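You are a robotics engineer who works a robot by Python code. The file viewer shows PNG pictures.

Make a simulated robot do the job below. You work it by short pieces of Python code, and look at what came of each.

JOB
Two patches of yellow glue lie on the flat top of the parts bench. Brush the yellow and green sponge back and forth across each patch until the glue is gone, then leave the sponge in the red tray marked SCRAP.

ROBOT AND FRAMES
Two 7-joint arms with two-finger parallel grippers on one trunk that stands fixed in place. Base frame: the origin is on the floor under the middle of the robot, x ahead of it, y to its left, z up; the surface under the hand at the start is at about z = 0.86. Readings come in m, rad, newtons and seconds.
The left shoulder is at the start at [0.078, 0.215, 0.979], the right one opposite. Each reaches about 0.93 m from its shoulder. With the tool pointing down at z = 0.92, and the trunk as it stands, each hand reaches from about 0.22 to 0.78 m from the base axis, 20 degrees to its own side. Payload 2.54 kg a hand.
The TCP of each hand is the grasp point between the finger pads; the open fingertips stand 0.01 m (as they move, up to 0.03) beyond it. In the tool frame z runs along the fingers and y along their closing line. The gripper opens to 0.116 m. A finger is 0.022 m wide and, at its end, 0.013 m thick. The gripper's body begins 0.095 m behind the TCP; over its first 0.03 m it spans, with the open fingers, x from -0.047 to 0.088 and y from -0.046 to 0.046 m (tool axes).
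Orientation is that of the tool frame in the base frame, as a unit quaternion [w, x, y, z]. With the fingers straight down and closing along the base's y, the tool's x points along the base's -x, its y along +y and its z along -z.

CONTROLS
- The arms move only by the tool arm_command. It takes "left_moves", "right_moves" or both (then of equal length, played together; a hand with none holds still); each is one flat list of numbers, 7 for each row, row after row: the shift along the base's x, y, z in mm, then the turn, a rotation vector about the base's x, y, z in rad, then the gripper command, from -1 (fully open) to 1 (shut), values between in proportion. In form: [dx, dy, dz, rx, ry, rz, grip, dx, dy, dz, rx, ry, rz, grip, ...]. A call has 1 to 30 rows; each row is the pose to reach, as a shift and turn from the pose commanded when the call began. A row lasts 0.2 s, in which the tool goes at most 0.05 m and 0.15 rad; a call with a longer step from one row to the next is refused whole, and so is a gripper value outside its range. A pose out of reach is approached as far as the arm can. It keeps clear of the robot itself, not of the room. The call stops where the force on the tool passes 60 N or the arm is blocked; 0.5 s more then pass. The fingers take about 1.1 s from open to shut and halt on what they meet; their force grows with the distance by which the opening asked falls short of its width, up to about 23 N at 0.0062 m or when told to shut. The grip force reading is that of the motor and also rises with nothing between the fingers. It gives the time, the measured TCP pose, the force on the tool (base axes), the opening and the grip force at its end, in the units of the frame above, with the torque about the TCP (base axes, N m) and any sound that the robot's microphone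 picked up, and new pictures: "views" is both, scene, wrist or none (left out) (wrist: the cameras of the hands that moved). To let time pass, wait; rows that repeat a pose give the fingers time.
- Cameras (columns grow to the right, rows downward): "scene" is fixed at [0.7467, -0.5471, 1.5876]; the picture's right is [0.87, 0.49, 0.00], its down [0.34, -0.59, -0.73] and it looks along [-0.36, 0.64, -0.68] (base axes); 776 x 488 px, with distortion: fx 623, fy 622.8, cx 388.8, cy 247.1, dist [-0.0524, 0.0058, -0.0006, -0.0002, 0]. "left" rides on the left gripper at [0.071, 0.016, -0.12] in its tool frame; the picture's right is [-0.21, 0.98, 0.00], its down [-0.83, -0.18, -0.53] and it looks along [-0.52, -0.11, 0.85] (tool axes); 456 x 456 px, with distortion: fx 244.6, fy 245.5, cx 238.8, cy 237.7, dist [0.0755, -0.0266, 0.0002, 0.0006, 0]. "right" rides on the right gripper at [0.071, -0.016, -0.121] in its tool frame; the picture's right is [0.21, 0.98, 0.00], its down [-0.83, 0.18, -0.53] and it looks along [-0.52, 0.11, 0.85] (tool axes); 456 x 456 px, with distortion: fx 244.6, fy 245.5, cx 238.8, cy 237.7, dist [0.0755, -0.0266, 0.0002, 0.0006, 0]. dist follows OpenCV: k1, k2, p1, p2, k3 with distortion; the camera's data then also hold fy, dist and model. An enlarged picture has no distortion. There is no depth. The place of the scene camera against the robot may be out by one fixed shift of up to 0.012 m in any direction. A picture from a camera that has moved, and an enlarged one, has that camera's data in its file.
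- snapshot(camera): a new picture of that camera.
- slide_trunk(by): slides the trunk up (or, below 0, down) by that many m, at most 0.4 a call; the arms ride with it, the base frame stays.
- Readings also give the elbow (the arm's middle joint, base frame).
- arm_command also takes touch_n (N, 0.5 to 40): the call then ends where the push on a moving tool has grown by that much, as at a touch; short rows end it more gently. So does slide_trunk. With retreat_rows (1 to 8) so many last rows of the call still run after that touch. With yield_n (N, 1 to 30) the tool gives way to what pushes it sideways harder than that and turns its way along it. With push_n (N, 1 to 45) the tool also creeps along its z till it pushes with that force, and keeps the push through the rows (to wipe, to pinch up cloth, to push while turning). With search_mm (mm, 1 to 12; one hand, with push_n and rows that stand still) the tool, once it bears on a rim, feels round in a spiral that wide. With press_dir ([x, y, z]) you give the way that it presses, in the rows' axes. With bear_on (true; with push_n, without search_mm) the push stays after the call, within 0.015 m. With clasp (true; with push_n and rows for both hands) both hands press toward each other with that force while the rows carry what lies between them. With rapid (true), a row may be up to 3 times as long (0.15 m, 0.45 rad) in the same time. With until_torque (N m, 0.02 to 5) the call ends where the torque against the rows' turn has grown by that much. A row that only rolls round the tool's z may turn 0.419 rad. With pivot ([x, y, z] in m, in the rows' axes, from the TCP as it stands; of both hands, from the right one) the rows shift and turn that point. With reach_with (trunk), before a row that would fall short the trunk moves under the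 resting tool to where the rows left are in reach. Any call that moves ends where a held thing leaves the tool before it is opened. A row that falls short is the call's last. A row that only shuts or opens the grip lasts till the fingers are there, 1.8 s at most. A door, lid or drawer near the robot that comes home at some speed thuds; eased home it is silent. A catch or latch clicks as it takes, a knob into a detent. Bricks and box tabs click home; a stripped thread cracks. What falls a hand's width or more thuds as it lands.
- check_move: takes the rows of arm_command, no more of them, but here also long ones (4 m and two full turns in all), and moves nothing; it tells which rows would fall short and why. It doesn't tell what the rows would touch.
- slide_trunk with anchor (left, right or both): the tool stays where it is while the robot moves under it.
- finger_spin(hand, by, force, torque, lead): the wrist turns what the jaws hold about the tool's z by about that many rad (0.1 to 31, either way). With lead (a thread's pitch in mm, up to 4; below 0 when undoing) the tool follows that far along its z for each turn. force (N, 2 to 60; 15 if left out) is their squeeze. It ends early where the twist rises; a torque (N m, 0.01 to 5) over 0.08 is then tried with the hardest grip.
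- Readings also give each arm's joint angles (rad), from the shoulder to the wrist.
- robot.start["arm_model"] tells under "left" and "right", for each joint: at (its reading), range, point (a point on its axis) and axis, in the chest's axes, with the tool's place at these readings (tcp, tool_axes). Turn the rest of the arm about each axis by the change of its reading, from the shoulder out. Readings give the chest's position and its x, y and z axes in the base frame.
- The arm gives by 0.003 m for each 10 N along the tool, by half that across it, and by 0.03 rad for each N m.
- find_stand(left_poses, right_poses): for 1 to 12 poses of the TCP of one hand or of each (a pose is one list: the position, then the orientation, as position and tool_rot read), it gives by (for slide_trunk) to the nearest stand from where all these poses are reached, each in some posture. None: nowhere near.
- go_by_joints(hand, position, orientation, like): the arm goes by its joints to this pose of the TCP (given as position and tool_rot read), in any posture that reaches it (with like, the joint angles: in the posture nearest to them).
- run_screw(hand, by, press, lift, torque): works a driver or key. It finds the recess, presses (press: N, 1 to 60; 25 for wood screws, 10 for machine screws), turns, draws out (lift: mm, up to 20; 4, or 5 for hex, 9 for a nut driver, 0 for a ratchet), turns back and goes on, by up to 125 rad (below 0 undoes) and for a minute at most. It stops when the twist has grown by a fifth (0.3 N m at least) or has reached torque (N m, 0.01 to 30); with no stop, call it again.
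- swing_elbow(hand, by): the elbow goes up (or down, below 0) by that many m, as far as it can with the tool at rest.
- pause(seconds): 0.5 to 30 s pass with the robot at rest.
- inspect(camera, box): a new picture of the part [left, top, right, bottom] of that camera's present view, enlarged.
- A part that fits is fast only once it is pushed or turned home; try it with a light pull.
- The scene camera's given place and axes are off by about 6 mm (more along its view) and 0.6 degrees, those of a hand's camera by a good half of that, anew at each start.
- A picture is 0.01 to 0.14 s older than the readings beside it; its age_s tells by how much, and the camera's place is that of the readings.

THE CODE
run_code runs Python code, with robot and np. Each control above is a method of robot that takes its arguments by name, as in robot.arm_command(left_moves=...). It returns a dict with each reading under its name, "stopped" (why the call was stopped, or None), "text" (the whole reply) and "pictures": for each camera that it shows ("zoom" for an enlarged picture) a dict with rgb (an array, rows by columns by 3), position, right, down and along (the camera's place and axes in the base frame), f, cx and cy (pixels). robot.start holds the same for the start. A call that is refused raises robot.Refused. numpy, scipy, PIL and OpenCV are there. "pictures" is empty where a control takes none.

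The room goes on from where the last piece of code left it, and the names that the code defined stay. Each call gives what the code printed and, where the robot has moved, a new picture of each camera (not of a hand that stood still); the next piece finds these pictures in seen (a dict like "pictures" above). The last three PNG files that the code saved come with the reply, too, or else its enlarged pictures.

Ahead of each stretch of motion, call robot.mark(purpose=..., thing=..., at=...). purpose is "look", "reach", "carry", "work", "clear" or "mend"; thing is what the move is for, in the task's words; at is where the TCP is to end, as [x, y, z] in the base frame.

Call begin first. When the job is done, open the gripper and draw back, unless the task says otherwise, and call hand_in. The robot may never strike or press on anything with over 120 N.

Request:
begin()

```text
The code runs in /workdir/runs/start0.
time: 0.0
left_position: [0.4096, 0.2544, 1.1268]
left_tool_rot: [0.0, 0.0, 1.0, 0.0]
left_force: [-0.2, -0.4, 0.2]
left_torque: [0.05, 0.03, -0.01]
left_grip_width: 0.1159
left_grip_force: 0.0
left_joint angles: [-0.209, 2.416, 0.826, 1.609, 2.468, -1.883, 0.649]
left_elbow: [0.1507, 0.4357, 1.2424]
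right_position: [0.4031, -0.062, 1.1642]
right_tool_rot: [0.0, 0.001, 1.0, 0.0]
right_force: [-0.3, -0.3, -0.6]
right_torque: [0.01, 0.0, 0.02]
right_grip_width: 0.1157
right_grip_force: 0.2
right_joint angles: [2.496, 0.408, -1.588, 1.403, -0.735, 2.011, -1.958]
right_elbow: [0.274, -0.3363, 1.2421]
trunk travel left (down, up): [-0.216, 0.073]
chest position: [0.0487, 0.0004, 0.9795]
chest axes: [[1.0, -0.0002, 0.0], [0.0002, 1.0, 0.0], [0.0, 0.0, 1.0]]
at 0 s; pictures: scene, right, left
```

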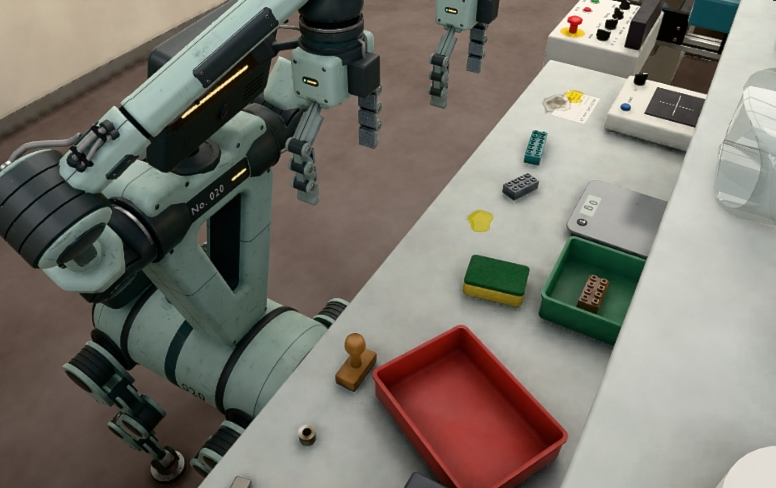

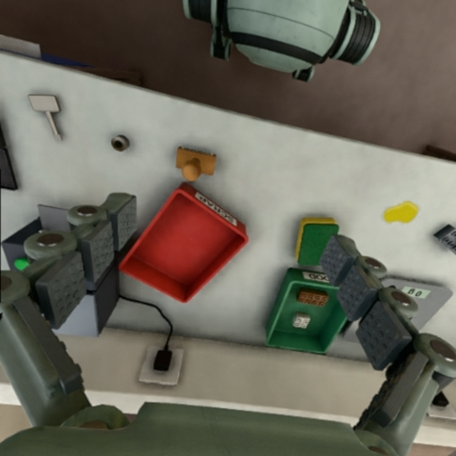

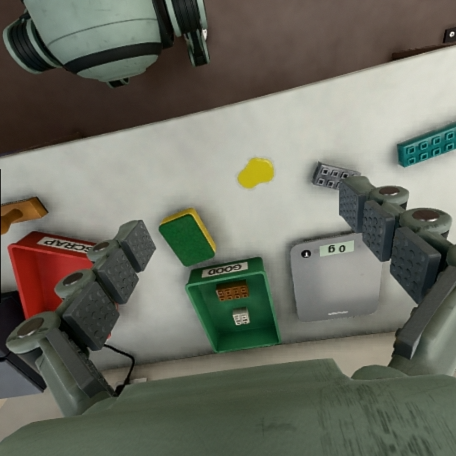

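```python
from PIL import Image
S=robot.start
print(S.keys())
for k,p in S['pictures'].items():
    print(k,{a:b for a,b in p.items() if a!='rgb'})
r=robot.inspect(camera='scene',box=[520,60,640,150]); Image.fromarray(r['pictures']['zoom']['rgb']).save('z1.png'); z1=r['pictures']['zoom']
print({a:b for a,b in z1.items() if a!='rgb'}, z1['rgb'].shape)
r=robot.inspect(camera='scene',box=[440,190,580,320]); Image.fromarray(r['pictures']['zoom']['rgb']).save('z2.png'); z2=r['pictures']['zoom']
Image.fromarray(S['pictures']['scene']['rgb']).resize((1552,976),Image.LANCZOS).save('z3.png')
print(S['arm_model'])
```

```text
dict_keys(['stopped', 'text', 'time', 'left_position', 'left_tool_rot', 'left_force', 'left_torque', 'left_grip_width', 'left_grip_force', 'left_joint angles', 'left_elbow', 'right_position', 'right_tool_rot', 'right_force', 'right_torque', 'right_grip_width', 'right_grip_force', 'right_joint angles', 'right_elbow', 'trunk travel left (down, up)', 'chest position', 'chest axes', 'pictures', 'arm_model'])
scene {'position': array([ 0.7467, -0.5471,  1.5876]), 'right': array([0.8695, 0.494 , 0.    ]), 'down': array([ 0.3354, -0.5903, -0.7342]), 'along': array([-0.3627,  0.6384, -0.6789]), 'f': 623.0, 'cx': 388.8, 'cy': 247.1, 'fy': 622.8, 'dist': array([-0.0524,  0.0058, -0.0006, -0.0002,  0.    ]), 'model': 'radial', 'age_s': 0.04}
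right {'position': array([ 0.3325, -0.0774,  1.284 ]), 'right': array([-0.2129,  0.9771,  0.0014]), 'down': array([0.8263, 0.1793, 0.5339]), 'along': array([ 0.5215,  0.1148, -0.8456]), 'f': 244.6, 'cx': 238.8, 'cy': 237.7, 'fy': 245.5, 'dist': array([ 0.0755, -0.0266,  0.0002,  0.0006,  0.    ]), 'model': 'radial', 'age_s': 0.048}
left {'position': array([0.3386, 0.2683, 1.2468]), 'right': array([ 2.122e-01,  9.772e-01, -9.000e-04]), 'down': array([ 0.8255, -0.1789,  0.5353]), 'along': array([ 0.5228, -0.1143, -0.8447]), 'f': 244.6, 'cx': 238.8, 'cy': 237.7, 'fy': 245.5, 'dist': array([ 0.0755, -0.0266,  0.0002,  0.0006,  0.    ]), 'model': 'radial', 'age_s': 0.034}
{'position': array([ 0.7467, -0.5471,  1.5876]), 'right': array([0.8695, 0.494 , 0.    ]), 'down': array([ 0.3354, -0.5903, -0.7342]), 'along': array([-0.3627,  0.6384, -0.6789]), 'f': 3295.4, 'cx': -633.6, 'cy': 1002.5, 'age_s': 0.04} (487, 776, 3)
{'left': {'at': [-0.20979, 2.41519, 0.82606, 1.60919, 2.4679, -1.88338, 0.64944], 'range': [[-1.15192, 2.96706], [-0.40143, 2.56563], [-2.56563, 2.56563], [0.03491, 2.51327], [-2.86234, 2.86234], [-2.00713, 2.00713], [-3.00197, 3.00197]], 'point': [[0.03, 0.1506, 0.0], [0.03, 0.215, 0.0], [0.0463, 0.2847, 0.0768], [0.0998, 0.4365, 0.2626], [0.1859, 0.3868, 0.311], [0.3612, 0.254, 0.3823], [0.3612, 0.2539, 0.3273]], 'axis': [[0.0, -1.0, 0.0], [0.9781, 0.0, -0.2082], [-0.1556, -0.6642, -0.7311], [0.6254, 0.5067, -0.5934], [-0.7581, 0.5747, -0.3083], [-0.6041, -0.7969, 0.0], [-0.0006, 0.0004, 1.0]], 'slides': [False, False, False, False, False, False, False], 'tcp': [0.3614, 0.2539, 0.1473], 'tool_axes': [[-1.0, -0.0008, -0.0006], [-0.0008, 1.0, -0.0004], [0.0006, -0.0004, -1.0]]}, 'right': {'at': [2.496, 0.40876, -1.5886, 1.40237, -0.73531, 2.00992, -1.95843], 'range':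 [[-1.15192, 2.96706], [-0.40143, 2.56563], [-2.56563, 2.56563], [0.03491, 2.51327], [-2.86234, 2.86234], [-2.00713, 2.00713], [-3.00197, 3.00197]], 'point': [[0.03, -0.1506, 0.0], [0.03, -0.215, 0.0], [0.088, -0.2567, 0.077], [0.2283, -0.3358, 0.2627], [0.2756, -0.2555, 0.3223], [0.3547, -0.0618, 0.4207], [0.3547, -0.0618, 0.3657]], 'axis': [[0.0, -1.0, 0.0], [0.7987, 0.0, -0.6017], [0.5521, -0.3975, 0.7329], [-0.7943, 0.0163, 0.6073], [0.3423, 0.8379, 0.4252], [-0.9257, 0.3782, 0.0001], [0.0, 0.0001, -1.0]], 'slides': [False, False, False, False, False, False, False], 'tcp': [0.3547, -0.0618, 0.1857], 'tool_axes': [[-1.0, 0.0001, 0.0], [0.0001, 1.0, 0.0001], [0.0, 0.0001, -1.0]]}}
at 0 s; pictures: z1.png, z2.png, z3.png
```

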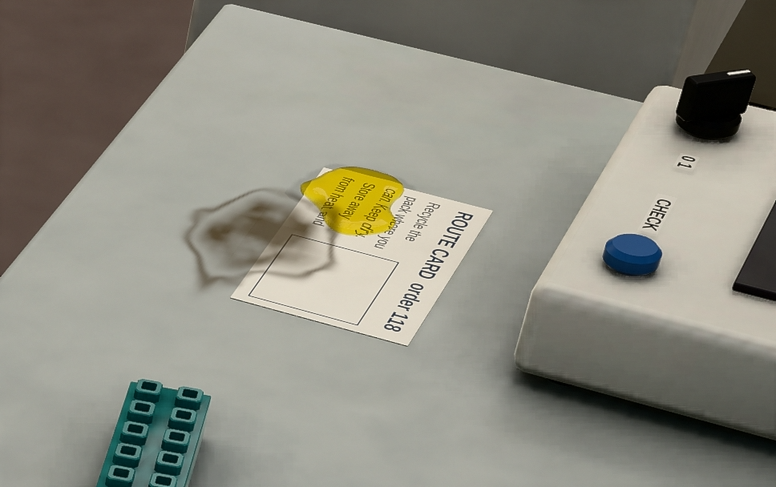

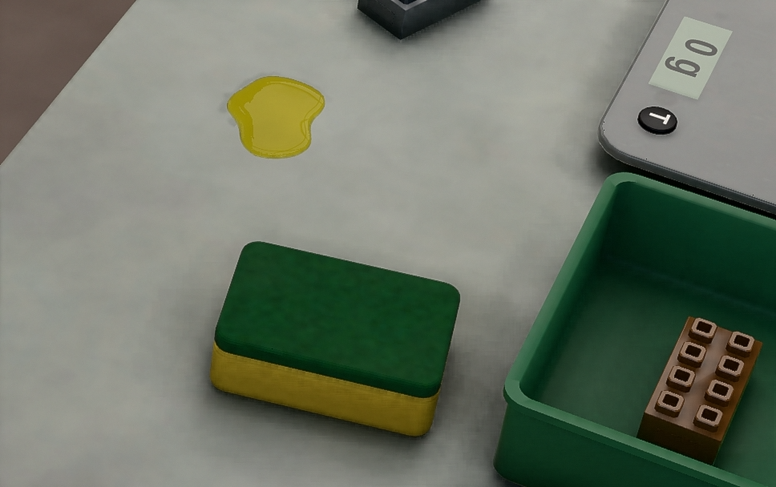

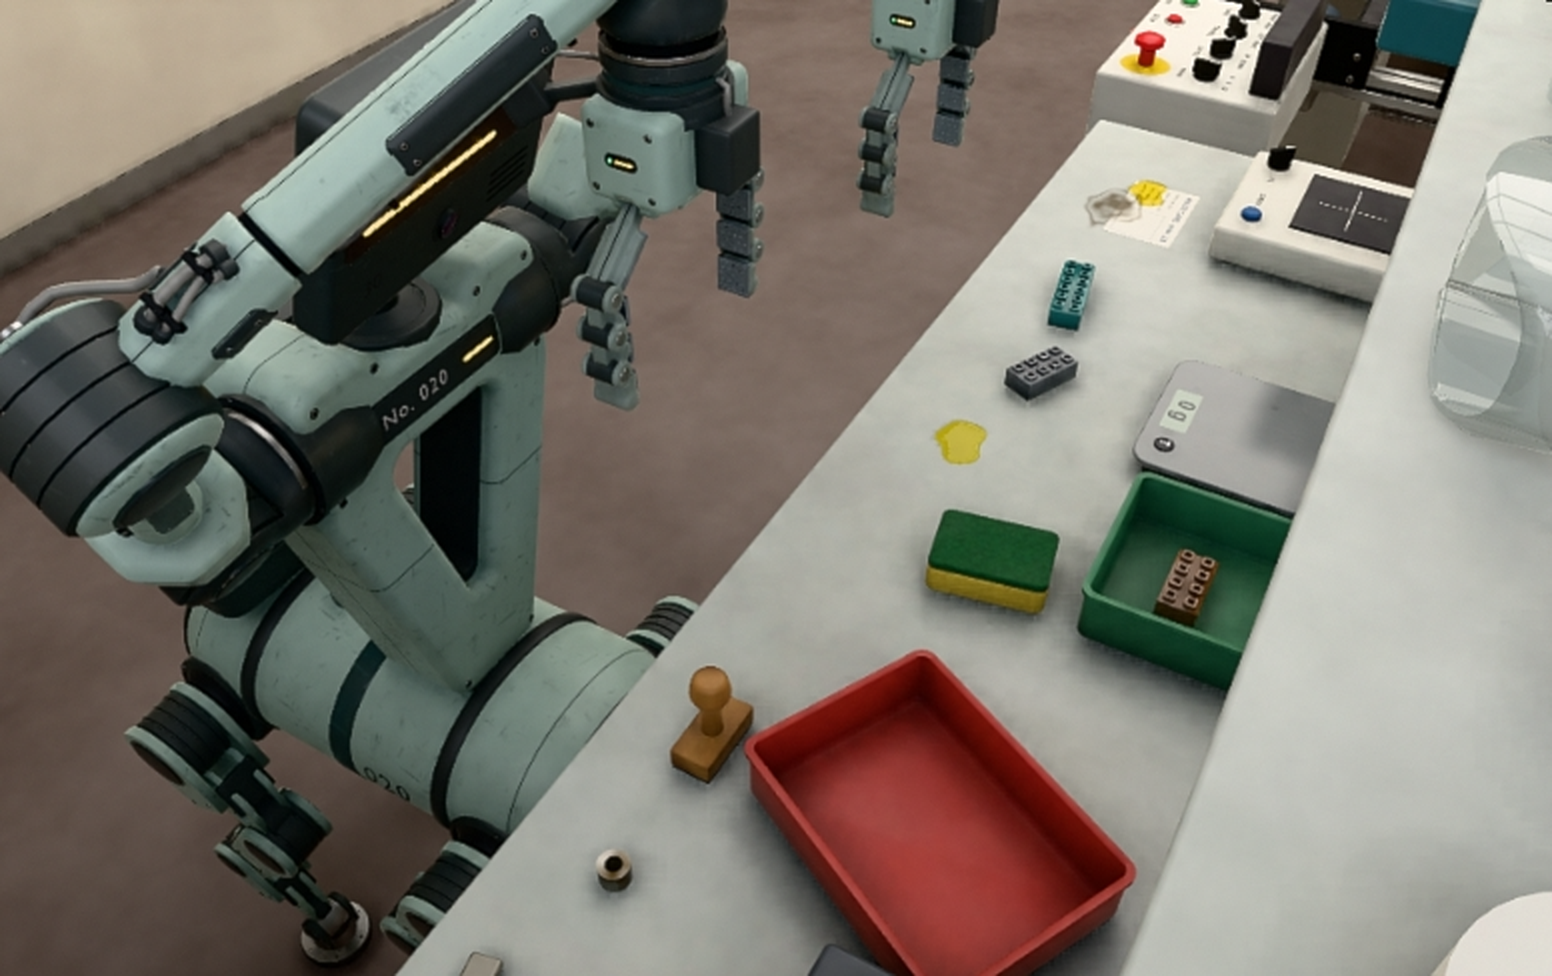

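```python
import cv2
def ray(p,u,v):
    fy=p.get('fy',p['f'])
    if p.get('dist') is not None:
        K=np.array([[p['f'],0,p['cx']],[0,fy,p['cy']],[0,0,1]])
        x,y=cv2.undistortPoints(np.array([[[u,v]]],float),K,np.array(p['dist'],float))[0,0]
    else:
        x=(u-p['cx'])/p['f']; y=(v-p['cy'])/fy
    d=np.array(p['along'])+x*np.array(p['right'])+y*np.array(p['down'])
    return np.array(p['position']),d/np.linalg.norm(d)
def onz(p,u,v,z=0.86):
    o,d=ray(p,u,v); return o+d*(z-o[2])/d[2]
def proj(p,X):
    d=np.array(X)-np.array(p['position'])
    x=d@p['right']/(d@p['along']); y=d@p['down']/(d@p['along'])
    if p.get('dist') is not None:
        k1,k2,p1,p2,k3=p['dist']; r2=x*x+y*y; s=1+k1*r2+k2*r2*r2
        x,y=x*s+2*p1*x*y+p2*(r2+2*x*x), y*s+p1*(r2+2*y*y)+2*p2*x*y
    return np.array([p['cx']+p['f']*x,p['cy']+p.get('fy',p['f'])*y])
def tri(*obs):
    A=np.zeros((3,3));b=np.zeros(3);R=[]
    for p,u,v in obs:
        o,d=ray(p,u,v); M=np.eye(3)-np.outer(d,d); A+=M;b+=M@o;R.append((o,M))
    X=np.linalg.solve(A,b); return X,[round(float(np.linalg.norm(M@(X-o))),4) for o,M in R]
np.set_printoptions(precision=4,suppress=True)
P=S['pictures']; sc,L,R=P['scene'],P['left'],P['right']
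print('patch1',tri((sc,480.5,220),(L,256,172),(R,401,212)))
print('patch1',onz(sc,480.5,220),onz(L,256,172),onz(R,401,212))
print('patch2',onz(z1,355,200))
for n,uv in dict(a=(232,298),b=(408,346),c=(492,210),d=(324,167),corner=(228,5),box1=(515,368),brick=(135,381)).items(): print(n,onz(z1,*uv))
for u,v in [(740,0),(690,140),(615,345),(563,488)]:
    print('shelf',[onz(sc,u,v,z) for z in (1.0,1.1,1.2,1.3)])
r=robot.inspect(camera='left',box=[130,130,290,290]); zl=r['pictures']['zoom']; Image.fromarray(zl['rgb']).save('z1.png')
r=robot.inspect(camera='right',box=[280,170,440,330]); zr=r['pictures']['zoom']; Image.fromarray(zr['rgb']).save('z2.png')
Image.fromarray(np.hstack([R['rgb'],L['rgb']])).resize((1824,912),Image.LANCZOS).save('z3.png')
```

```text
patch1 (array([0.4685, 0.2683, 0.8642]), [0.0059, 0.0064, 0.0071])
patch1 [0.4665 0.2817 0.86  ] [0.4632 0.2689 0.86  ] [0.474  0.2652 0.86  ]
patch2 [0.4797 0.8065 0.86  ]
a [0.4595 0.6997 0.86  ]
b [0.5354 0.6989 0.86  ]
c [0.5347 0.8276 0.86  ]
d [0.4587 0.8285 0.86  ]
corner [0.3693 0.9605 0.86  ]
box1 [0.5786 0.7039 0.86  ]
brick [0.4463 0.6174 0.86  ]
shelf [array([0.7522, 1.25  , 1.    ]), array([0.7512, 0.9442, 1.1   ]), array([0.7503, 0.6383, 1.2   ]), array([0.7494, 0.3325, 1.3   ])]
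shelf [array([0.7522, 0.5016, 1.    ]), array([0.7513, 0.3232, 1.1   ]), array([0.7503, 0.1447, 1.2   ]), array([ 0.7494, -0.0338,  1.3   ])]
shelf [array([ 0.7533, -0.011 ,  1.    ]), array([ 0.7522, -0.1022,  1.1   ]), array([ 0.7511, -0.1935,  1.2   ]), array([ 0.7499, -0.2847,  1.3   ])]
shelf [array([ 0.7558, -0.2146,  1.    ]), array([ 0.7543, -0.2712,  1.1   ]), array([ 0.7527, -0.3278,  1.2   ]), array([ 0.7512, -0.3843,  1.3   ])]
at 0 s; pictures: z1.png, z2.png, z3.png
```

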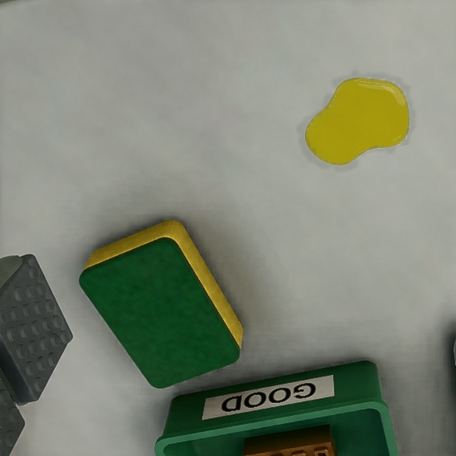

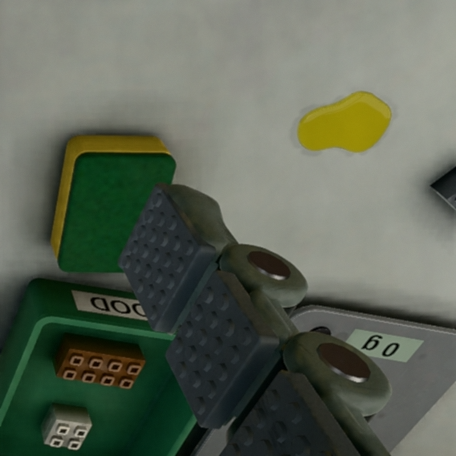

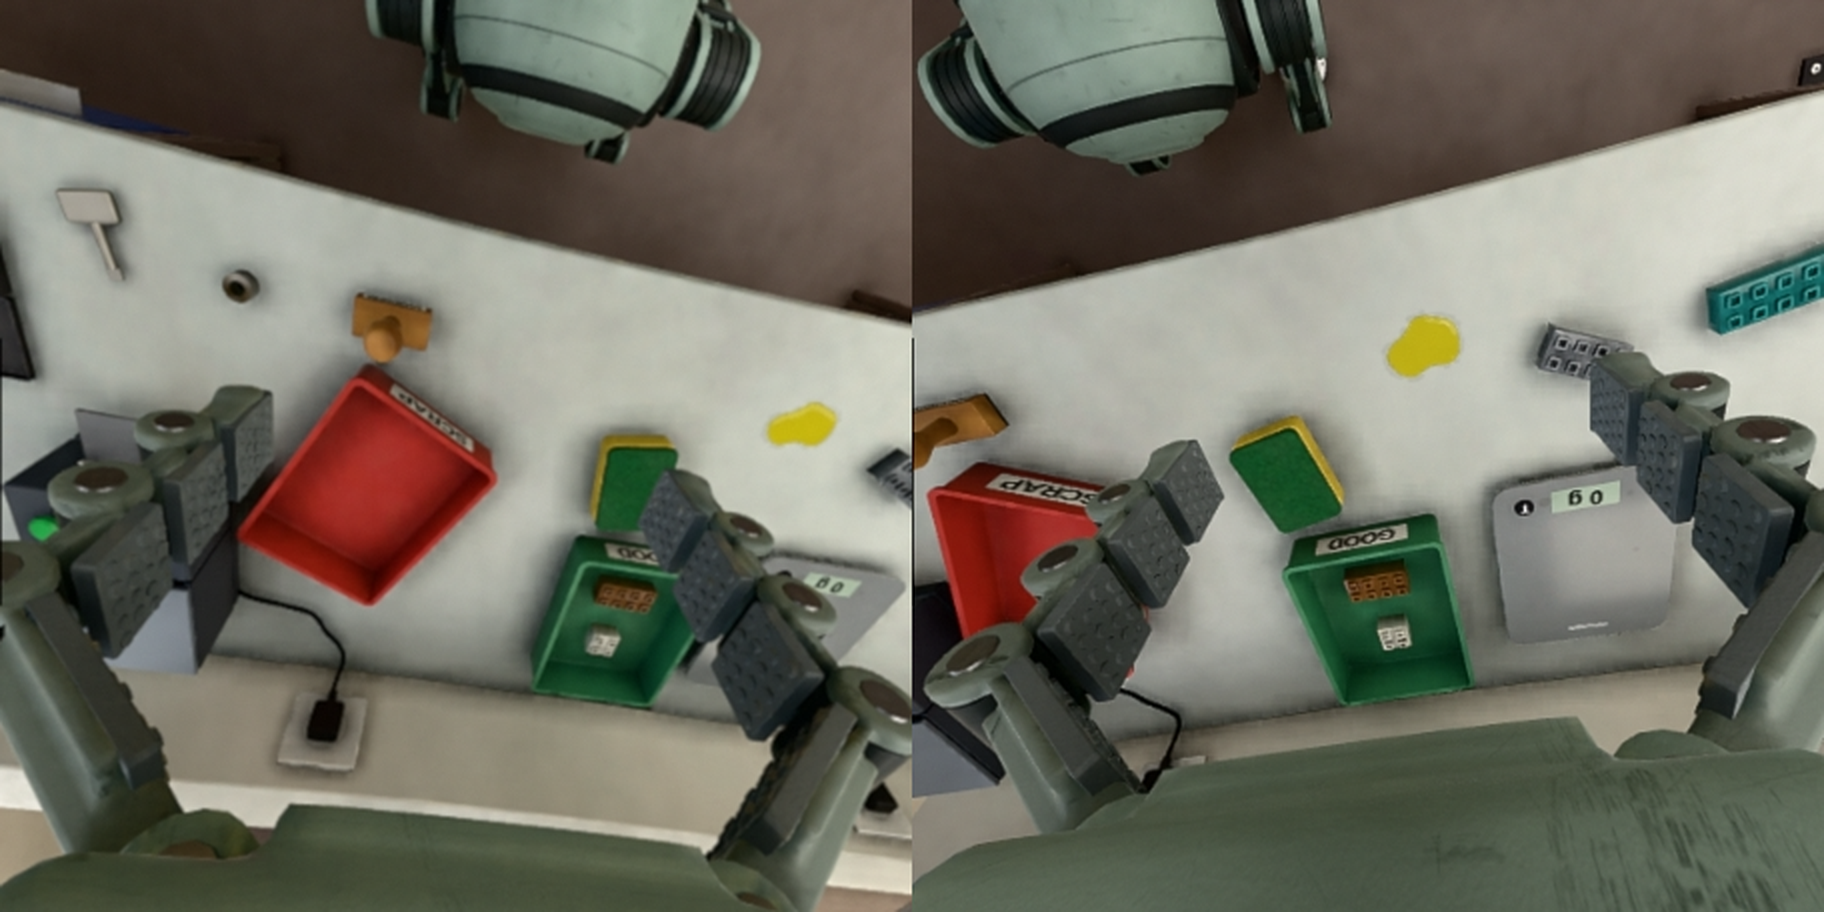

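```python
cs={'near_left':((245,238),(171,234),(177,153)),'far_left':((463,285),(243,359),None),'far_right':((437,399),(155,392),(56,271)),'near_right':((211,343),(76,272),(76,152))}
for n,(a,b,c) in cs.items():
    obs=[(z2,*a),(zl,*b)]+([(zr,*c)] if c else [])
    print(n,tri(*obs), tri(*obs[1:]) if c else '', onz(z2,*a,0.89),onz(zl,*b,0.89))
print('bottom',onz(z2,209,386),onz(z2,429,439),onz(zl,178,217),onz(zl,88,254))
# tray
tr={'near_left':((461,324),(248,239)),'near_right':((372,372),(181,187)),'far_right':(None,(118,268)),'far_left':((570,436),(185,303))}
for n,(a,b) in tr.items():
    print(n,tri((sc,*a),(R,*b)) if a else '',onz(R,*b,0.915))
print('gray brick',[onz(L,*uv,0.87) for uv in [(318,162),(312,182),(360,172)]],[onz(sc,*uv,0.87) for uv in [(502,187),(513,198),(539,184),(528,173)]])
print('teal',[onz(sc,*uv,0.875) for uv in [(524,160),(540,163),(548,131),(533,130)]], onz(L,398,146,0.875),onz(L,404,167,0.875))
print('green tray',tri((z2,505,395),(zl,155,440)),tri((z2,618,172),(zl,388,402)))
print('scale',onz(L,291,245,0.875),onz(L,306,254,0.875))
print('edge',onz(L,100,135),onz(L,400,62),onz(R,100,76),onz(R,400,148),onz(sc,400,243),onz(sc,250,425),onz(sc,540,72))
print('stamp',tri((sc,355,344),(R,191,171)))
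```

```text
near_left (array([0.5016, 0.1528, 0.8924]), [0.0051, 0.006, 0.0068]) (array([0.5045, 0.1514, 0.8834]), [0.0049, 0.0049]) [0.5    0.1625 0.89  ] [0.4962 0.1541 0.89  ]
far_left (array([0.5912, 0.1737, 0.8938]), [0.0043, 0.0043])  [0.5932 0.1817 0.89  ] [0.5895 0.1709 0.89  ]
far_right (array([0.6077, 0.1068, 0.8924]), [0.0031, 0.0052, 0.0049]) (array([0.6108, 0.1056, 0.887 ]), [0.0044, 0.0044]) [0.6071 0.1134 0.89  ] [0.6031 0.108  0.89  ]
near_right (array([0.5145, 0.0898, 0.891 ]), [0.0045, 0.0064, 0.0068]) (array([0.5174, 0.0876, 0.8828]), [0.0053, 0.0053]) [0.5138 0.0968 0.89  ] [0.508  0.0923 0.89  ]
bottom [0.5137 0.1008 0.86  ] [0.6063 0.1187 0.86  ] [0.4995 0.1522 0.86  ] [0.5118 0.0898 0.86  ]
near_left (array([ 0.5558, -0.0108,  0.9226]), [0.0015, 0.0015]) [ 0.5593 -0.0106  0.915 ]
near_right (array([ 0.4875, -0.1356,  0.9158]), [0.0001, 0.0001]) [ 0.4877 -0.1359  0.915 ]
far_right  [ 0.6749 -0.2371  0.915 ]
far_left (array([ 0.7424, -0.1026,  0.918 ]), [0.0019, 0.0019]) [ 0.7438 -0.1042  0.915 ]
gray brick [array([0.4655, 0.3625, 0.87  ]), array([0.4948, 0.3523, 0.87  ]), array([0.4951, 0.4238, 0.87  ])] [array([0.4672, 0.38  , 0.87  ]), array([0.4977, 0.3587, 0.87  ]), array([0.5253, 0.4242, 0.87  ]), array([0.4945, 0.4476, 0.87  ])]
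teal [array([0.474 , 0.4784, 0.875 ]), array([0.5053, 0.4845, 0.875 ]), array([0.4806, 0.6058, 0.875 ]), array([0.4515, 0.5935, 0.875 ])] [0.4667 0.4708 0.875 ] [0.4998 0.4832 0.875 ]
green tray (array([0.6308, 0.1056, 0.9102]), [0.0044, 0.0044]) (array([0.6302, 0.2573, 0.9101]), [0.0035, 0.0035])
scale [0.6043 0.3078 0.875 ] [0.6303 0.3329 0.875 ]
edge [0.3641 0.0567 0.86  ] [0.3678 0.4673 0.86  ] [ 0.3733 -0.2681  0.86  ] [0.3709 0.1992 0.86  ] [0.3697 0.1558 0.86  ] [ 0.3697 -0.2547  0.86  ] [0.3681 0.8835 0.86  ]
stamp (array([ 0.4525, -0.1204,  0.9356]), [0.0004, 0.0004])
at 0 s; pictures: none, as the robot has not moved
```

```python
from scipy.spatial.transform import Rotation as Rot, Slerp
R0=Rot.from_matrix(np.diag([-1.,1,-1]))
def ori(yaw,tilt): return Rot.from_euler('z',yaw,degrees=True)*Rot.from_euler('y',-tilt,degrees=True)*R0
def q2r(q): return Rot.from_quat([q[1],q[2],q[3],q[0]])
def r2q(r): q=r.as_quat(); return [q[3],q[0],q[1],q[2]]
cur_p=np.array(S['left_position']); cur_r=q2r(S['left_tool_rot'])
def rows(poses,p0=None,r0=None):
    p0=cur_p if p0 is None else p0; r0=cur_r if r0 is None else r0
    out=[]
    for p,r,g in poses:
        out+=list((np.array(p)-p0)*1000)+list((r*r0.inv()).as_rotvec())+[g]
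    return [float(x) for x in out]
def outline(p,z=0.86,box=None):
    im=p['rgb'].astype(int); m=((im[...,0]-im[...,2]>60)&(im[...,1]-im[...,2]>50)).astype(np.uint8)
    if box is not None:
        mm=np.zeros_like(m); mm[box[1]:box[3],box[0]:box[2]]=1; m*=mm
    c=max(cv2.findContours(m,cv2.RETR_EXTERNAL,cv2.CHAIN_APPROX_NONE)[0],key=cv2.contourArea)[:,0]
    return np.array([onz(p,u,v,z) for u,v in c])
for n,o in [('p1 scene',outline(z2,box=[200,50,350,180])),('p1 left',outline(zl,box=[280,50,440,190])),('p1 right',outline(zr,box=[280,50,440,190])),('p2',outline(z1,box=[280,150,420,250]))]:
    print(n,o.min(0),o.max(0),o.mean(0))
for tilt in (0,15,20,25):
  for yaw2 in (50,):
    d=np.array([np.cos(np.radians(yaw2)),np.sin(np.radians(yaw2)),0])
    c=np.array([0.48,0.795,0.897])
    ps=[([0.545,0.129,0.97],ori(11,tilt),-1),([0.545,0.129,0.897],ori(11,tilt),-1),([0.545,0.129,0.95],ori(11,tilt),-1),([0.42,0.268,0.897],ori(0,tilt),-1),([0.51,0.268,0.897],ori(0,tilt),-1),([0.47,0.5,0.97],ori(30,tilt),-1),(c,ori(yaw2,tilt),-1),(c+0.03*d,ori(yaw2,tilt),-1),(c+0.05*d,ori(yaw2,tilt),-1),([0.47,0.5,1.0],ori(30,tilt),-1),([0.5,0.1,1.0],ori(0,tilt),-1),([0.61,-0.115,1.0],ori(-27,tilt),-1),([0.61,-0.115,0.9],ori(-27,tilt),-1)]
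    print(tilt,yaw2,robot.check_move(left_moves=rows(ps))['text'])
```

```text
p1 scene [0.4422 0.2482 0.86  ] [0.4895 0.3092 0.86  ] [0.4672 0.2798 0.86  ]
p1 left [0.441  0.2375 0.86  ] [0.4876 0.2964 0.86  ] [0.4651 0.2691 0.86  ]
p1 right [0.4518 0.2357 0.86  ] [0.4984 0.2952 0.86  ] [0.4762 0.2658 0.86  ]
p2 [0.4548 0.7747 0.86  ] [0.501  0.8367 0.86  ] [0.4795 0.8074 0.86  ]
0 50 left hand would fall short: row 7, 8, 9, 10, 11, 12, 13 (row 7: the arm is stretched; short by 0.043 m and 0.052 rad; another posture of the arm reaches the last pose; with reach_with the robot looks for a place from which the rows are in reach)
15 50 left hand would fall short: row 9, 12, 13 (row 9: joint 1 at its end (1 is at the shoulder); short by 0.021 m and 0.0 rad; another posture of the arm reaches the last pose; with reach_with the robot looks for a place from which the rows are in reach)
20 50 left hand would fall short: row 12, 13 (row 12: joint 2 at its end (1 is at the shoulder); short by 0.206 m and 0.419 rad; another posture of the arm reaches the last pose; with reach_with the robot looks for a place from which the rows are in reach)
25 50 left hand would fall short: row 12, 13 (row 12: joint 2 at its end (1 is at the shoulder); short by 0.195 m and 0.367 rad; another posture of the arm reaches the last pose; with reach_with the robot looks for a place from which the rows are in reach)
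at 0 s; pictures: scene
```

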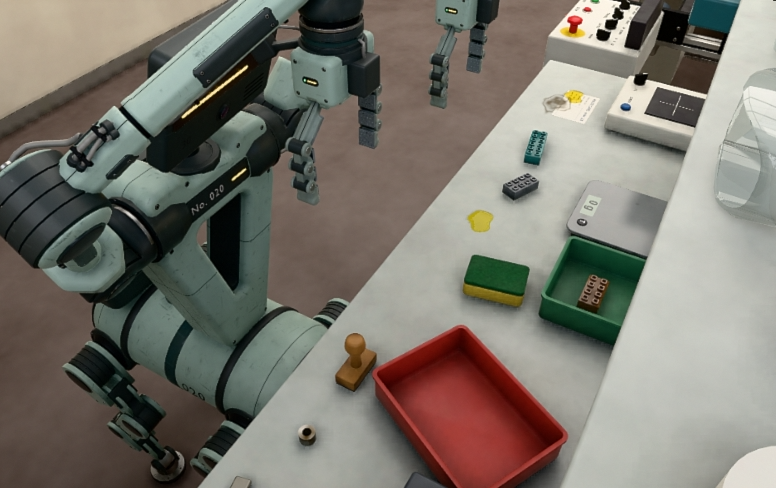

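```python
from scipy.optimize import least_squares
AM=S['arm_model']; chest=np.array(S['chest position'])
def fk(q,h='left',ch=None):
    m=AM[h]; ch=chest if ch is None else ch
    Rm=np.eye(3); t=np.zeros(3); pts=[]
    for i in range(7):
        p=np.array(m['point'][i]); a=np.array(m['axis'][i]); a=a/np.linalg.norm(a)
        pts.append(Rm@p+t+ch)
        Ri=Rot.from_rotvec(a*(q[i]-m['at'][i])).as_matrix()
        t=Rm@(p-Ri@p)+t; Rm=Rm@Ri
    return Rm@np.array(m['tcp'])+t+ch, Rot.from_matrix(Rm@np.array(m['tool_axes']).T), np.array(pts)
def ik(p,r,q0,h='left',w=1e-3):
    lo,hi=np.array(AM[h]['range']).T
    def f(q):
        P_,R_,_=fk(q,h); return np.r_[P_-p,0.3*(R_*r.inv()).as_rotvec(),w*(q-q0)]
    s=least_squares(f,np.clip(q0,lo+1e-3,hi-1e-3),bounds=(lo,hi),max_nfev=60)
    return s.x,np.linalg.norm(s.fun[:6])
q0=np.array(AM['left']['at']); lo,hi=np.array(AM['left']['range']).T
rng=np.random.default_rng(0)
pp=np.array([0.505,0.121,1.0]); rr=ori(11,22)
sols=[]
for i in range(50):
    q,e=ik(pp,rr,rng.uniform(lo,hi))
    if e<1e-3: sols.append(q)
def dev(qa,qb):
    pa=fk(qa)[0]; pb=fk(qb)[0]; T=np.array([fk(qa+(qb-qa)*s)[0] for s in np.linspace(0,1,21)])
    d=pb-pa; s=np.clip((T-pa)@d/(d@d),0,1); return np.linalg.norm(T-pa-s[:,None]*d,axis=1).max(),T[:,2].min(),T[:,0].max()
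for q in sorted(sols,key=lambda q:q[1]): print(q.round(2),fk(q)[2][3].round(3),np.round(dev(q0,q),3))
```

```text
[ 2.76  0.49 -2.29  1.92  2.16 -1.22  1.22] [0.208 0.367 1.268] [0.186 0.987 0.505]
[ 1.83  0.62 -1.15  1.92  1.58 -2.01  1.45] [0.363 0.403 1.064] [0.237 0.944 0.507]
[ 1.83  0.62 -1.15  1.92  1.58 -2.01  1.45] [0.363 0.403 1.064] [0.237 0.944 0.507]
[ 1.83  0.62 -1.15  1.92  1.58 -2.01  1.45] [0.363 0.403 1.064] [0.237 0.944 0.507]
[ 1.83  0.62 -1.15  1.92 -1.56  2.01 -1.69] [0.363 0.403 1.064] [0.384 0.991 0.56 ]
[ 1.83  0.62 -1.15  1.92  1.58 -2.01  1.45] [0.363 0.403 1.064] [0.237 0.944 0.507]
[ 1.86  0.63 -1.18  1.92 -1.54  1.98 -1.69] [0.359 0.406 1.071] [0.384 0.991 0.559]
[ 2.44  0.65 -1.88  1.92 -1.23  1.51 -1.77] [0.272 0.411 1.197] [0.393 1.    0.597]
[ 2.43  0.65 -1.86  1.92 -1.24  1.52 -1.77] [0.274 0.412 1.195] [0.393 1.    0.596]
[ 2.36  0.66 -1.78  1.92  1.86 -1.58  1.39] [0.285 0.415 1.18 ] [0.211 0.973 0.505]
[ 2.01  0.66 -1.37  1.92  1.68 -1.85  1.44] [0.337 0.415 1.106] [0.227 0.955 0.505]
[ 2.34  0.67 -1.75  1.92  1.85 -1.59  1.39] [0.289 0.416 1.176] [0.212 0.972 0.505]
[-0.79  2.48  1.36  1.92  1.86 -1.58  1.39] [0.285 0.415 1.18 ] [0.018 1.    0.505]
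[-1.15  2.48  1.8   1.92  1.67 -1.87  1.45] [0.341 0.414 1.101] [0.014 1.    0.505]
[-0.59  2.53  1.13  1.92 -1.16  1.42 -1.81] [0.252 0.401 1.221] [0.344 1.    0.658]
[-0.52  2.57  1.03  1.92 -1.11  1.35 -1.84] [0.237 0.392 1.238] [0.341 1.    0.657]
[-0.52  2.57  1.03  1.92 -1.11  1.35 -1.84] [0.237 0.392 1.238] [0.341 1.    0.657]
[-0.52  2.57  1.03  1.92 -1.11  1.35 -1.84] [0.237 0.392 1.238] [0.341 1.    0.657]
[-0.52  2.57  1.03  1.92  2.04 -1.35  1.3 ] [0.237 0.392 1.238] [0.017 1.    0.505]
[-0.52  2.57  1.03  1.92  2.04 -1.35  1.3 ] [0.237 0.392 1.238] [0.017 1.    0.505]
[-0.52  2.57  1.03  1.92  2.04 -1.35  1.3 ] [0.237 0.392 1.238] [0.017 1.    0.505]
at 0 s; pictures: none, as the robot has not moved
```

```python
from scipy.interpolate import BSpline
TILT=22
def sync(r):
    global cur_p,cur_r,last
    last=r; cur_p=np.array(r['left_position']); cur_r=q2r(r['left_tool_rot'])
def bez(ctrl,n=400):
    ctrl=np.array(ctrl,float); k=min(len(ctrl)-1,3)
    t=np.r_[[0]*k,np.linspace(0,1,len(ctrl)-k+1),[1]*k]
    return BSpline(t,ctrl,k)(np.linspace(0,1,n))
def path(ctrl,ra,rb,ga,gb,step=0.04,rstep=0.12,n=None):
    C=bez(ctrl); s=np.r_[0,np.cumsum(np.linalg.norm(np.diff(C,axis=0),axis=1))]
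    ang=(rb*ra.inv()).magnitude()
    if n is None: n=int(max(2,np.ceil(max(s[-1]/step,ang/rstep)*1.5)))
    u=np.arange(1,n+1)/n; u=3*u*u-2*u**3
    sl=Slerp([0,1],Rot.concatenate([ra,rb]))
    return [(np.array([np.interp(x*s[-1],s,C[:,j]) for j in range(3)]),sl(min(x,1.0)),ga+(gb-ga)*x) for x in u]
def show(r):
    print({k:r[k] for k in r if k in('stopped','time','left_position','left_tool_rot','left_force','left_torque','left_grip_width','left_grip_force','left_joint angles','left_elbow','chest position')})
rg=ori(11,TILT); zt=rg.apply([0,0,1])
grasp=np.array([0.546,0.129,0.895]); pre=grasp-0.075*zt
ps=path([cur_p,pre-0.07*zt,pre],cur_r,rg,-1,-0.8)
print(len(ps),robot.check_move(left_moves=rows(ps+[(grasp,rg,-0.8)]))['text'])
robot.mark(purpose='reach',thing='yellow and green sponge',at=grasp.tolist())
r=robot.arm_command(left_moves=rows(ps),views='both'); show(r); sync(r)
L1=r['pictures']['left']
Image.fromarray(L1['rgb']).resize((912,912),Image.LANCZOS).save('z1.png')
```

```text
10 every row is in reach
{'stopped': None, 'time': 2.6, 'left_position': [0.517, 0.1237, 0.9641], 'left_tool_rot': [0.19, -0.095, 0.977, 0.018], 'left_force': [-0.1, -0.5, -0.3], 'left_torque': [0.03, 0.0, 0.01], 'left_grip_width': 0.1047, 'left_grip_force': 0.1, 'left_joint angles': [-0.672, 2.52, 1.115, 1.944, 1.895, -1.375, 1.367], 'left_elbow': [0.2689, 0.4012, 1.2061], 'chest position': [0.0487, 0.0004, 0.9796]}
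at 3 s; pictures: scene, left, z1.png
```

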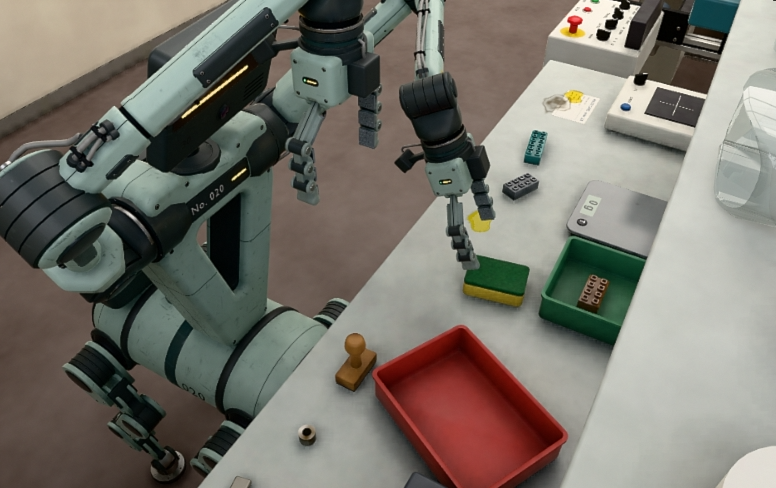

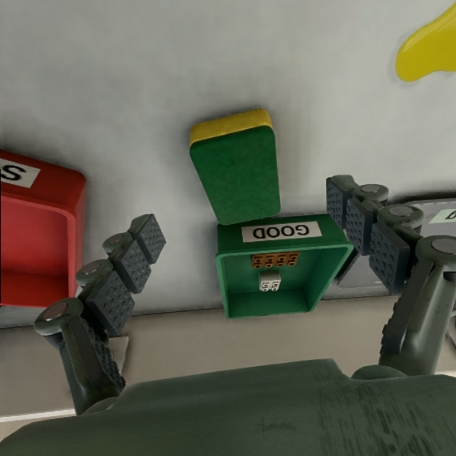

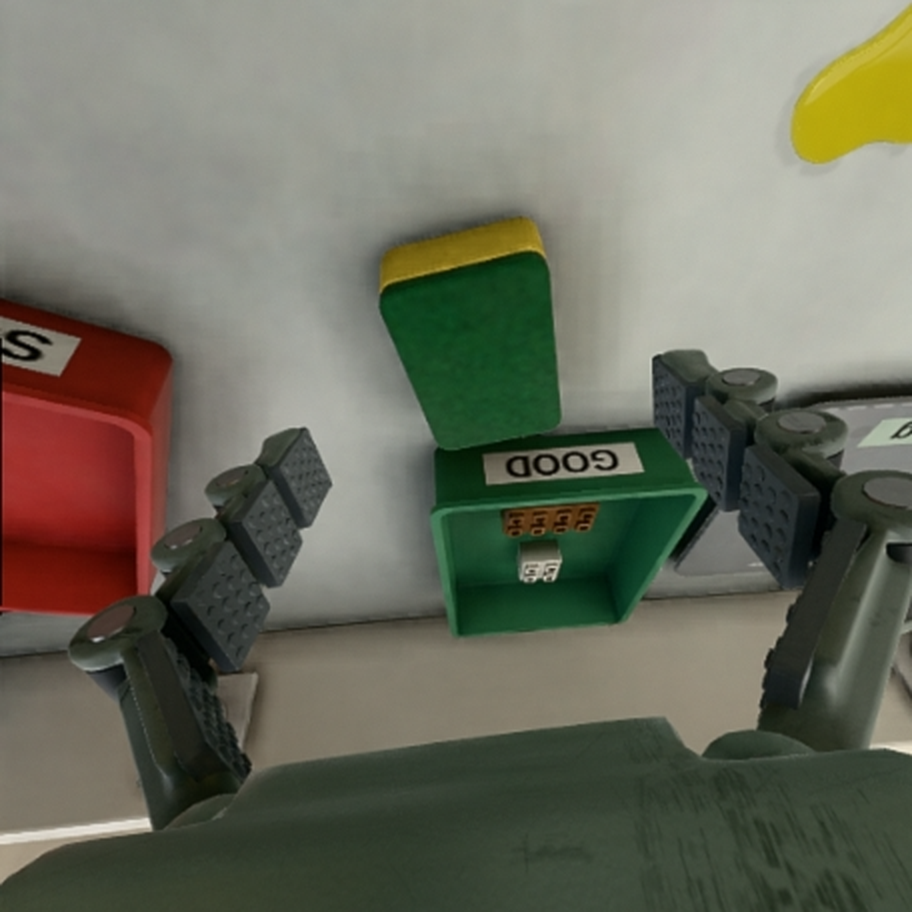

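```python
h=lambda u,v:(u/2-0.25,v/2-0.25)
c1={'near_left':h(548,247),'far_left':h(563,429),'far_right':h(440,452),'near_right':h(375,290)}
for n,(a,b,c) in cs.items():
    print(n,tri((L1,*c1[n]),(zl,*b)),tri((L1,*c1[n]),(zl,*b),(z2,*a))[0],onz(L1,*c1[n],0.89))
print('bottom',onz(L1,*h(533,214)),onz(L1,*h(381,250)))
# fingertips in tool frame
def intool(p,u,v,y,pos,rot):
    o,d=ray(p,u,v); o=rot.inv().apply(o-pos); d=rot.inv().apply(d); return o+d*(y-o[1])/d[1]
for uv,y in [((305,428),-1),((332,484),-1),((653,358),1),((655,424),1)]:
    print(intool(L1,*h(*uv),y*0.1047/2,cur_p,cur_r))
for uv,y in [((1197-912,441),-1),((1224-912,497),-1),((1591-912,361),1),((1591-912,427),1)]:
    print(intool(L,*h(*uv),y*0.1159/2,np.array(S['left_position']),R0))
print('GOOD label',tri((L1,*h(483,455)),(zl,205,398)),tri((L1,*h(633,442)),(zl,333,376)))
```

```text
near_left (array([0.4983, 0.1531, 0.8879]), [0.001, 0.001]) [0.4983 0.155  0.8922] [0.4982 0.1525 0.89  ]
far_left (array([0.5898, 0.1706, 0.8909]), [0.0009, 0.0009]) [0.5913 0.1725 0.8926] [0.5919 0.1706 0.89  ]
far_right (array([0.6026, 0.1084, 0.8906]), [0.0001, 0.0001]) [0.605  0.1093 0.8903] [0.6032 0.1084 0.89  ]
near_right (array([0.508 , 0.0927, 0.8921]), [0.001, 0.001]) [0.5109 0.0932 0.8905] [0.5105 0.092  0.89  ]
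bottom [0.5022 0.1521 0.86  ] [0.513  0.0928 0.86  ]
[ 0.0137 -0.0523  0.0157]
[-0.0077 -0.0523  0.0164]
[0.0123 0.0524 0.0168]
[-0.0087  0.0524  0.0165]
[ 0.0143 -0.058   0.0111]
[-0.0065 -0.058   0.0108]
[0.0138 0.058  0.0125]
[-0.0066  0.058   0.0121]
GOOD label (array([0.6275, 0.1322, 0.8742]), [0.0004, 0.0004]) (array([0.6304, 0.221 , 0.8702]), [0.0003, 0.0003])
at 3 s; pictures: none, as the robot has not moved
```

```python
rg=ori(10.5,TILT); grasp=np.array([0.5435,0.1297,0.897])
robot.mark(purpose='reach',thing='yellow and green sponge',at=grasp.tolist())
ps=path([cur_p,grasp],cur_r,rg,-0.8,-0.55,n=5)+[(grasp,rg,1)]
r=robot.arm_command(left_moves=rows(ps),views='both'); show(r); sync(r)
L2=r['pictures']['left']
Image.fromarray(L2['rgb']).resize((912,912),Image.LANCZOS).save('z1.png')
r=robot.inspect(camera='scene',box=[430,200,570,320]); Image.fromarray(r['pictures']['zoom']['rgb']).save('z2.png')
```

```text
{'stopped': None, 'time': 6.9, 'left_position': [0.5447, 0.1281, 0.8989], 'left_tool_rot': [0.193, -0.088, 0.977, 0.015], 'left_force': [0.0, 0.7, 6.0], 'left_torque': [0.03, -0.01, 0.0], 'left_grip_width': 0.0221, 'left_grip_force': 21.4, 'left_joint angles': [-0.775, 2.522, 1.037, 1.969, 1.761, -1.25, 1.393], 'left_elbow': [0.2932, 0.4022, 1.1796], 'chest position': [0.0472, 0.0002, 0.979]}
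at 7 s; pictures: scene, left, z1.png, z2.png
```

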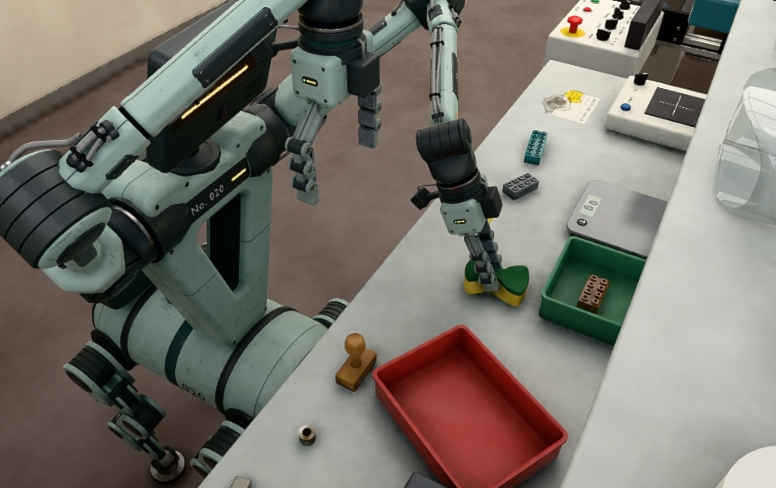

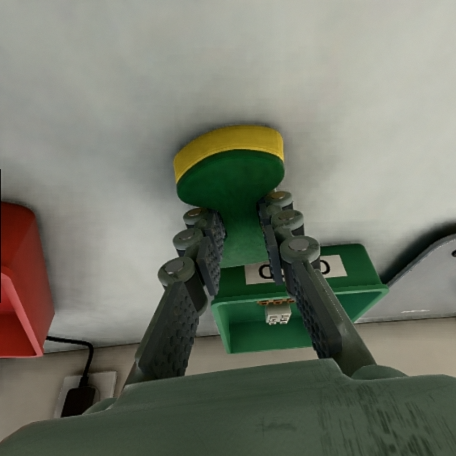

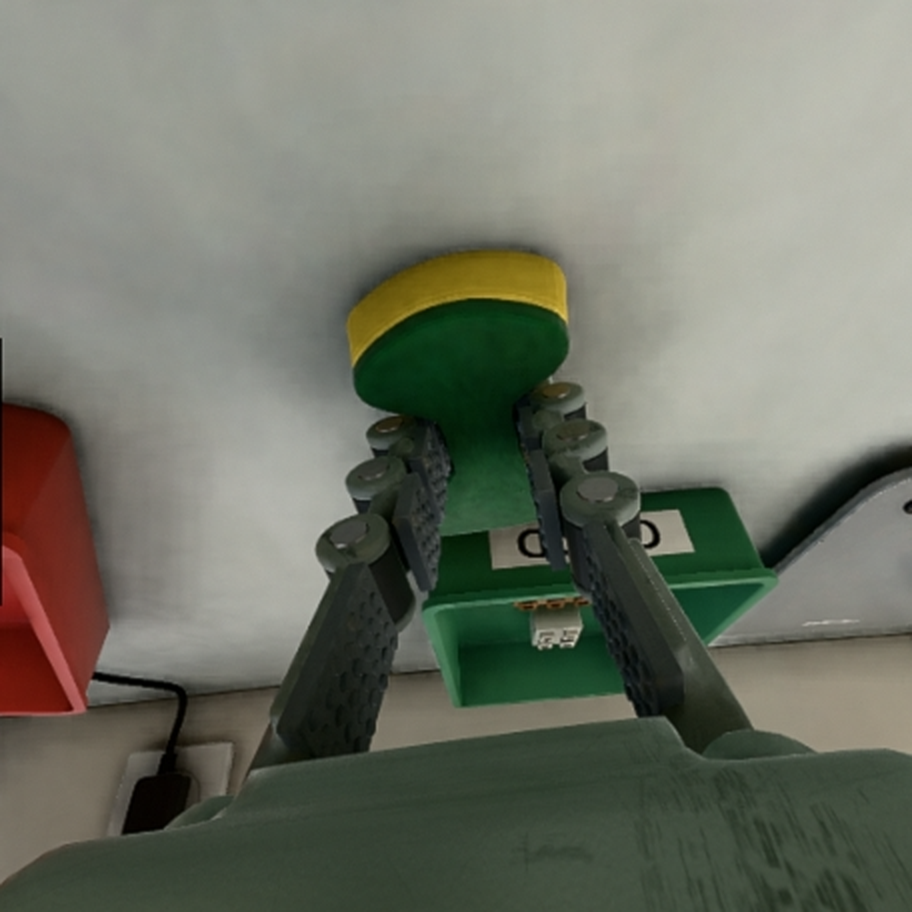

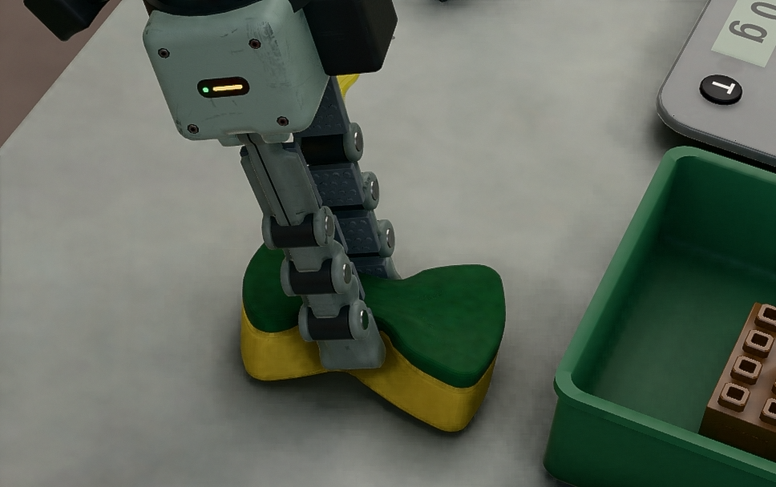

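```python
zz=r['pictures']['zoom']
for uv in [(323,367),(380,368),(351,370)]:
    o,d=ray(zz,*uv); o=o-np.array([0.004,0.008,0])
    n=cur_r.apply([0,1,0]); 
    X=o+d*((cur_p-0.024*n-o)@n)/(d@n); print(X,cur_r.inv().apply(X-cur_p))
r=robot.inspect(camera='right',box=[270,180,370,280]); Image.fromarray(r['pictures']['zoom']['rgb']).resize((912,912),Image.LANCZOS).save('z1.png')
print(last['text'])
```

```text
[0.5414 0.103  0.8734] [ 0.0168 -0.024   0.0208]
[0.5627 0.1069 0.8804] [-0.0058 -0.024   0.0225]
[0.5521 0.1049 0.8755] [ 0.006  -0.024   0.0229]
time: 6.9
left_position: [0.5447, 0.1281, 0.8989]
left_tool_rot: [0.193, -0.088, 0.977, 0.015]
left_force: [0.0, 0.7, 6.0]
left_torque: [0.03, -0.01, 0.0]
left_grip_width: 0.0221
left_grip_force: 21.4
left_joint angles: [-0.775, 2.522, 1.037, 1.969, 1.761, -1.25, 1.393]
left_elbow: [0.2932, 0.4022, 1.1796]
right_position: [0.4026, -0.0621, 1.1644]
right_tool_rot: [0.0, 0.001, 1.0, 0.0]
right_force: [-0.8, -0.7, 0.2]
right_torque: [0.01, 0.0, 0.01]
right_grip_width: 0.1157
right_grip_force: 0.0
right_joint angles: [2.496, 0.408, -1.588, 1.4, -0.735, 2.011, -1.958]
right_elbow: [0.2768, -0.3354, 1.2399]
left joints allow a turn about the tool's z of: [4.363, -1.571]
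trunk travel left (down, up): [-0.216, 0.073]
chest position: [0.0472, 0.0002, 0.979]
chest axes: [[1.0, 0.0, 0.0005], [0.0, 1.0, 0.0001], [-0.0005, -0.0001, 1.0]]
at 7 s; pictures: z1.png
```

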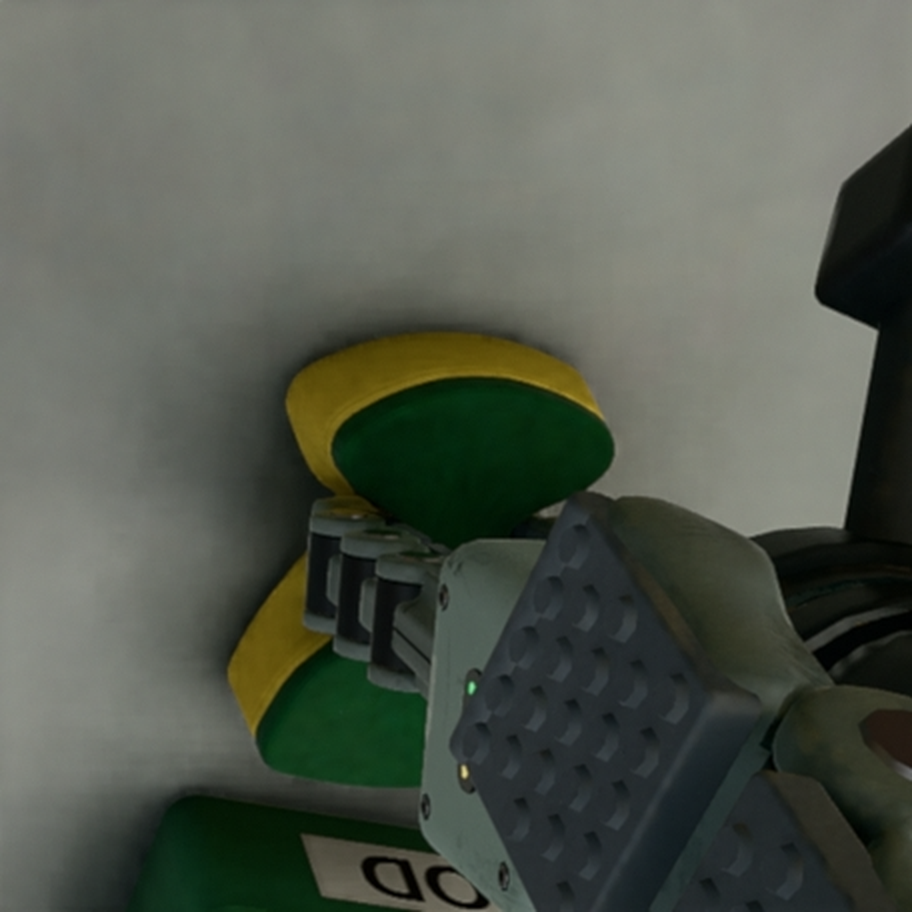

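```python
print('scale corner',onz(z2,598,135,0.872),onz(z2,612,155,0.872))
r1=ori(3,TILT)
a1=np.array([0.522,0.257,0.902])
ps=path([cur_p,cur_p+[0,0,0.045],a1+[0,0,0.045],a1],cur_r,r1,1,1,step=0.035)
def strokes(c,d,amp,lat,rot,per=4):
    d=np.array(d,float); n=np.array([-d[1],d[0],0]); out=[]
    for k in range(len(lat)-1):
        for j in range(1,per+1):
            t=k+j/per
            out.append((np.array(c)+d*amp*np.cos(np.pi*t)+n*(lat[k]+(lat[k+1]-lat[k])*j/per),rot,1))
    return out
st=strokes([0.467,0.268,0.902],[1,0,0],0.055,[-0.011,-0.011,0,0.011,0.011,0.004,-0.006],r1)
print(len(ps),robot.check_move(left_moves=rows((ps+st)[:30]))['text'])
robot.mark(purpose='carry',thing='yellow and green sponge, to the first patch of glue',at=a1.tolist())
r=robot.arm_command(left_moves=rows(ps,grasp,rg),views='both'); show(r); sync(r)
```

```text
scale corner [0.6095 0.3279 0.872 ] [0.6196 0.3172 0.872 ]
7 every row is in reach
{'stopped': None, 'time': 8.8, 'left_position': [0.5225, 0.2573, 0.9022], 'left_tool_rot': [0.193, -0.024, 0.981, 0.005], 'left_force': [-0.9, -1.3, 4.1], 'left_torque': [-0.05, 0.01, 0.01], 'left_grip_width': 0.0221, 'left_grip_force': 20.2, 'left_joint angles': [-0.67, 2.11, 0.946, 2.077, 1.705, -1.314, 0.991], 'left_elbow': [0.2065, 0.509, 1.1235], 'chest position': [0.0473, 0.0002, 0.9793]}
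at 9 s; pictures: scene, left
```

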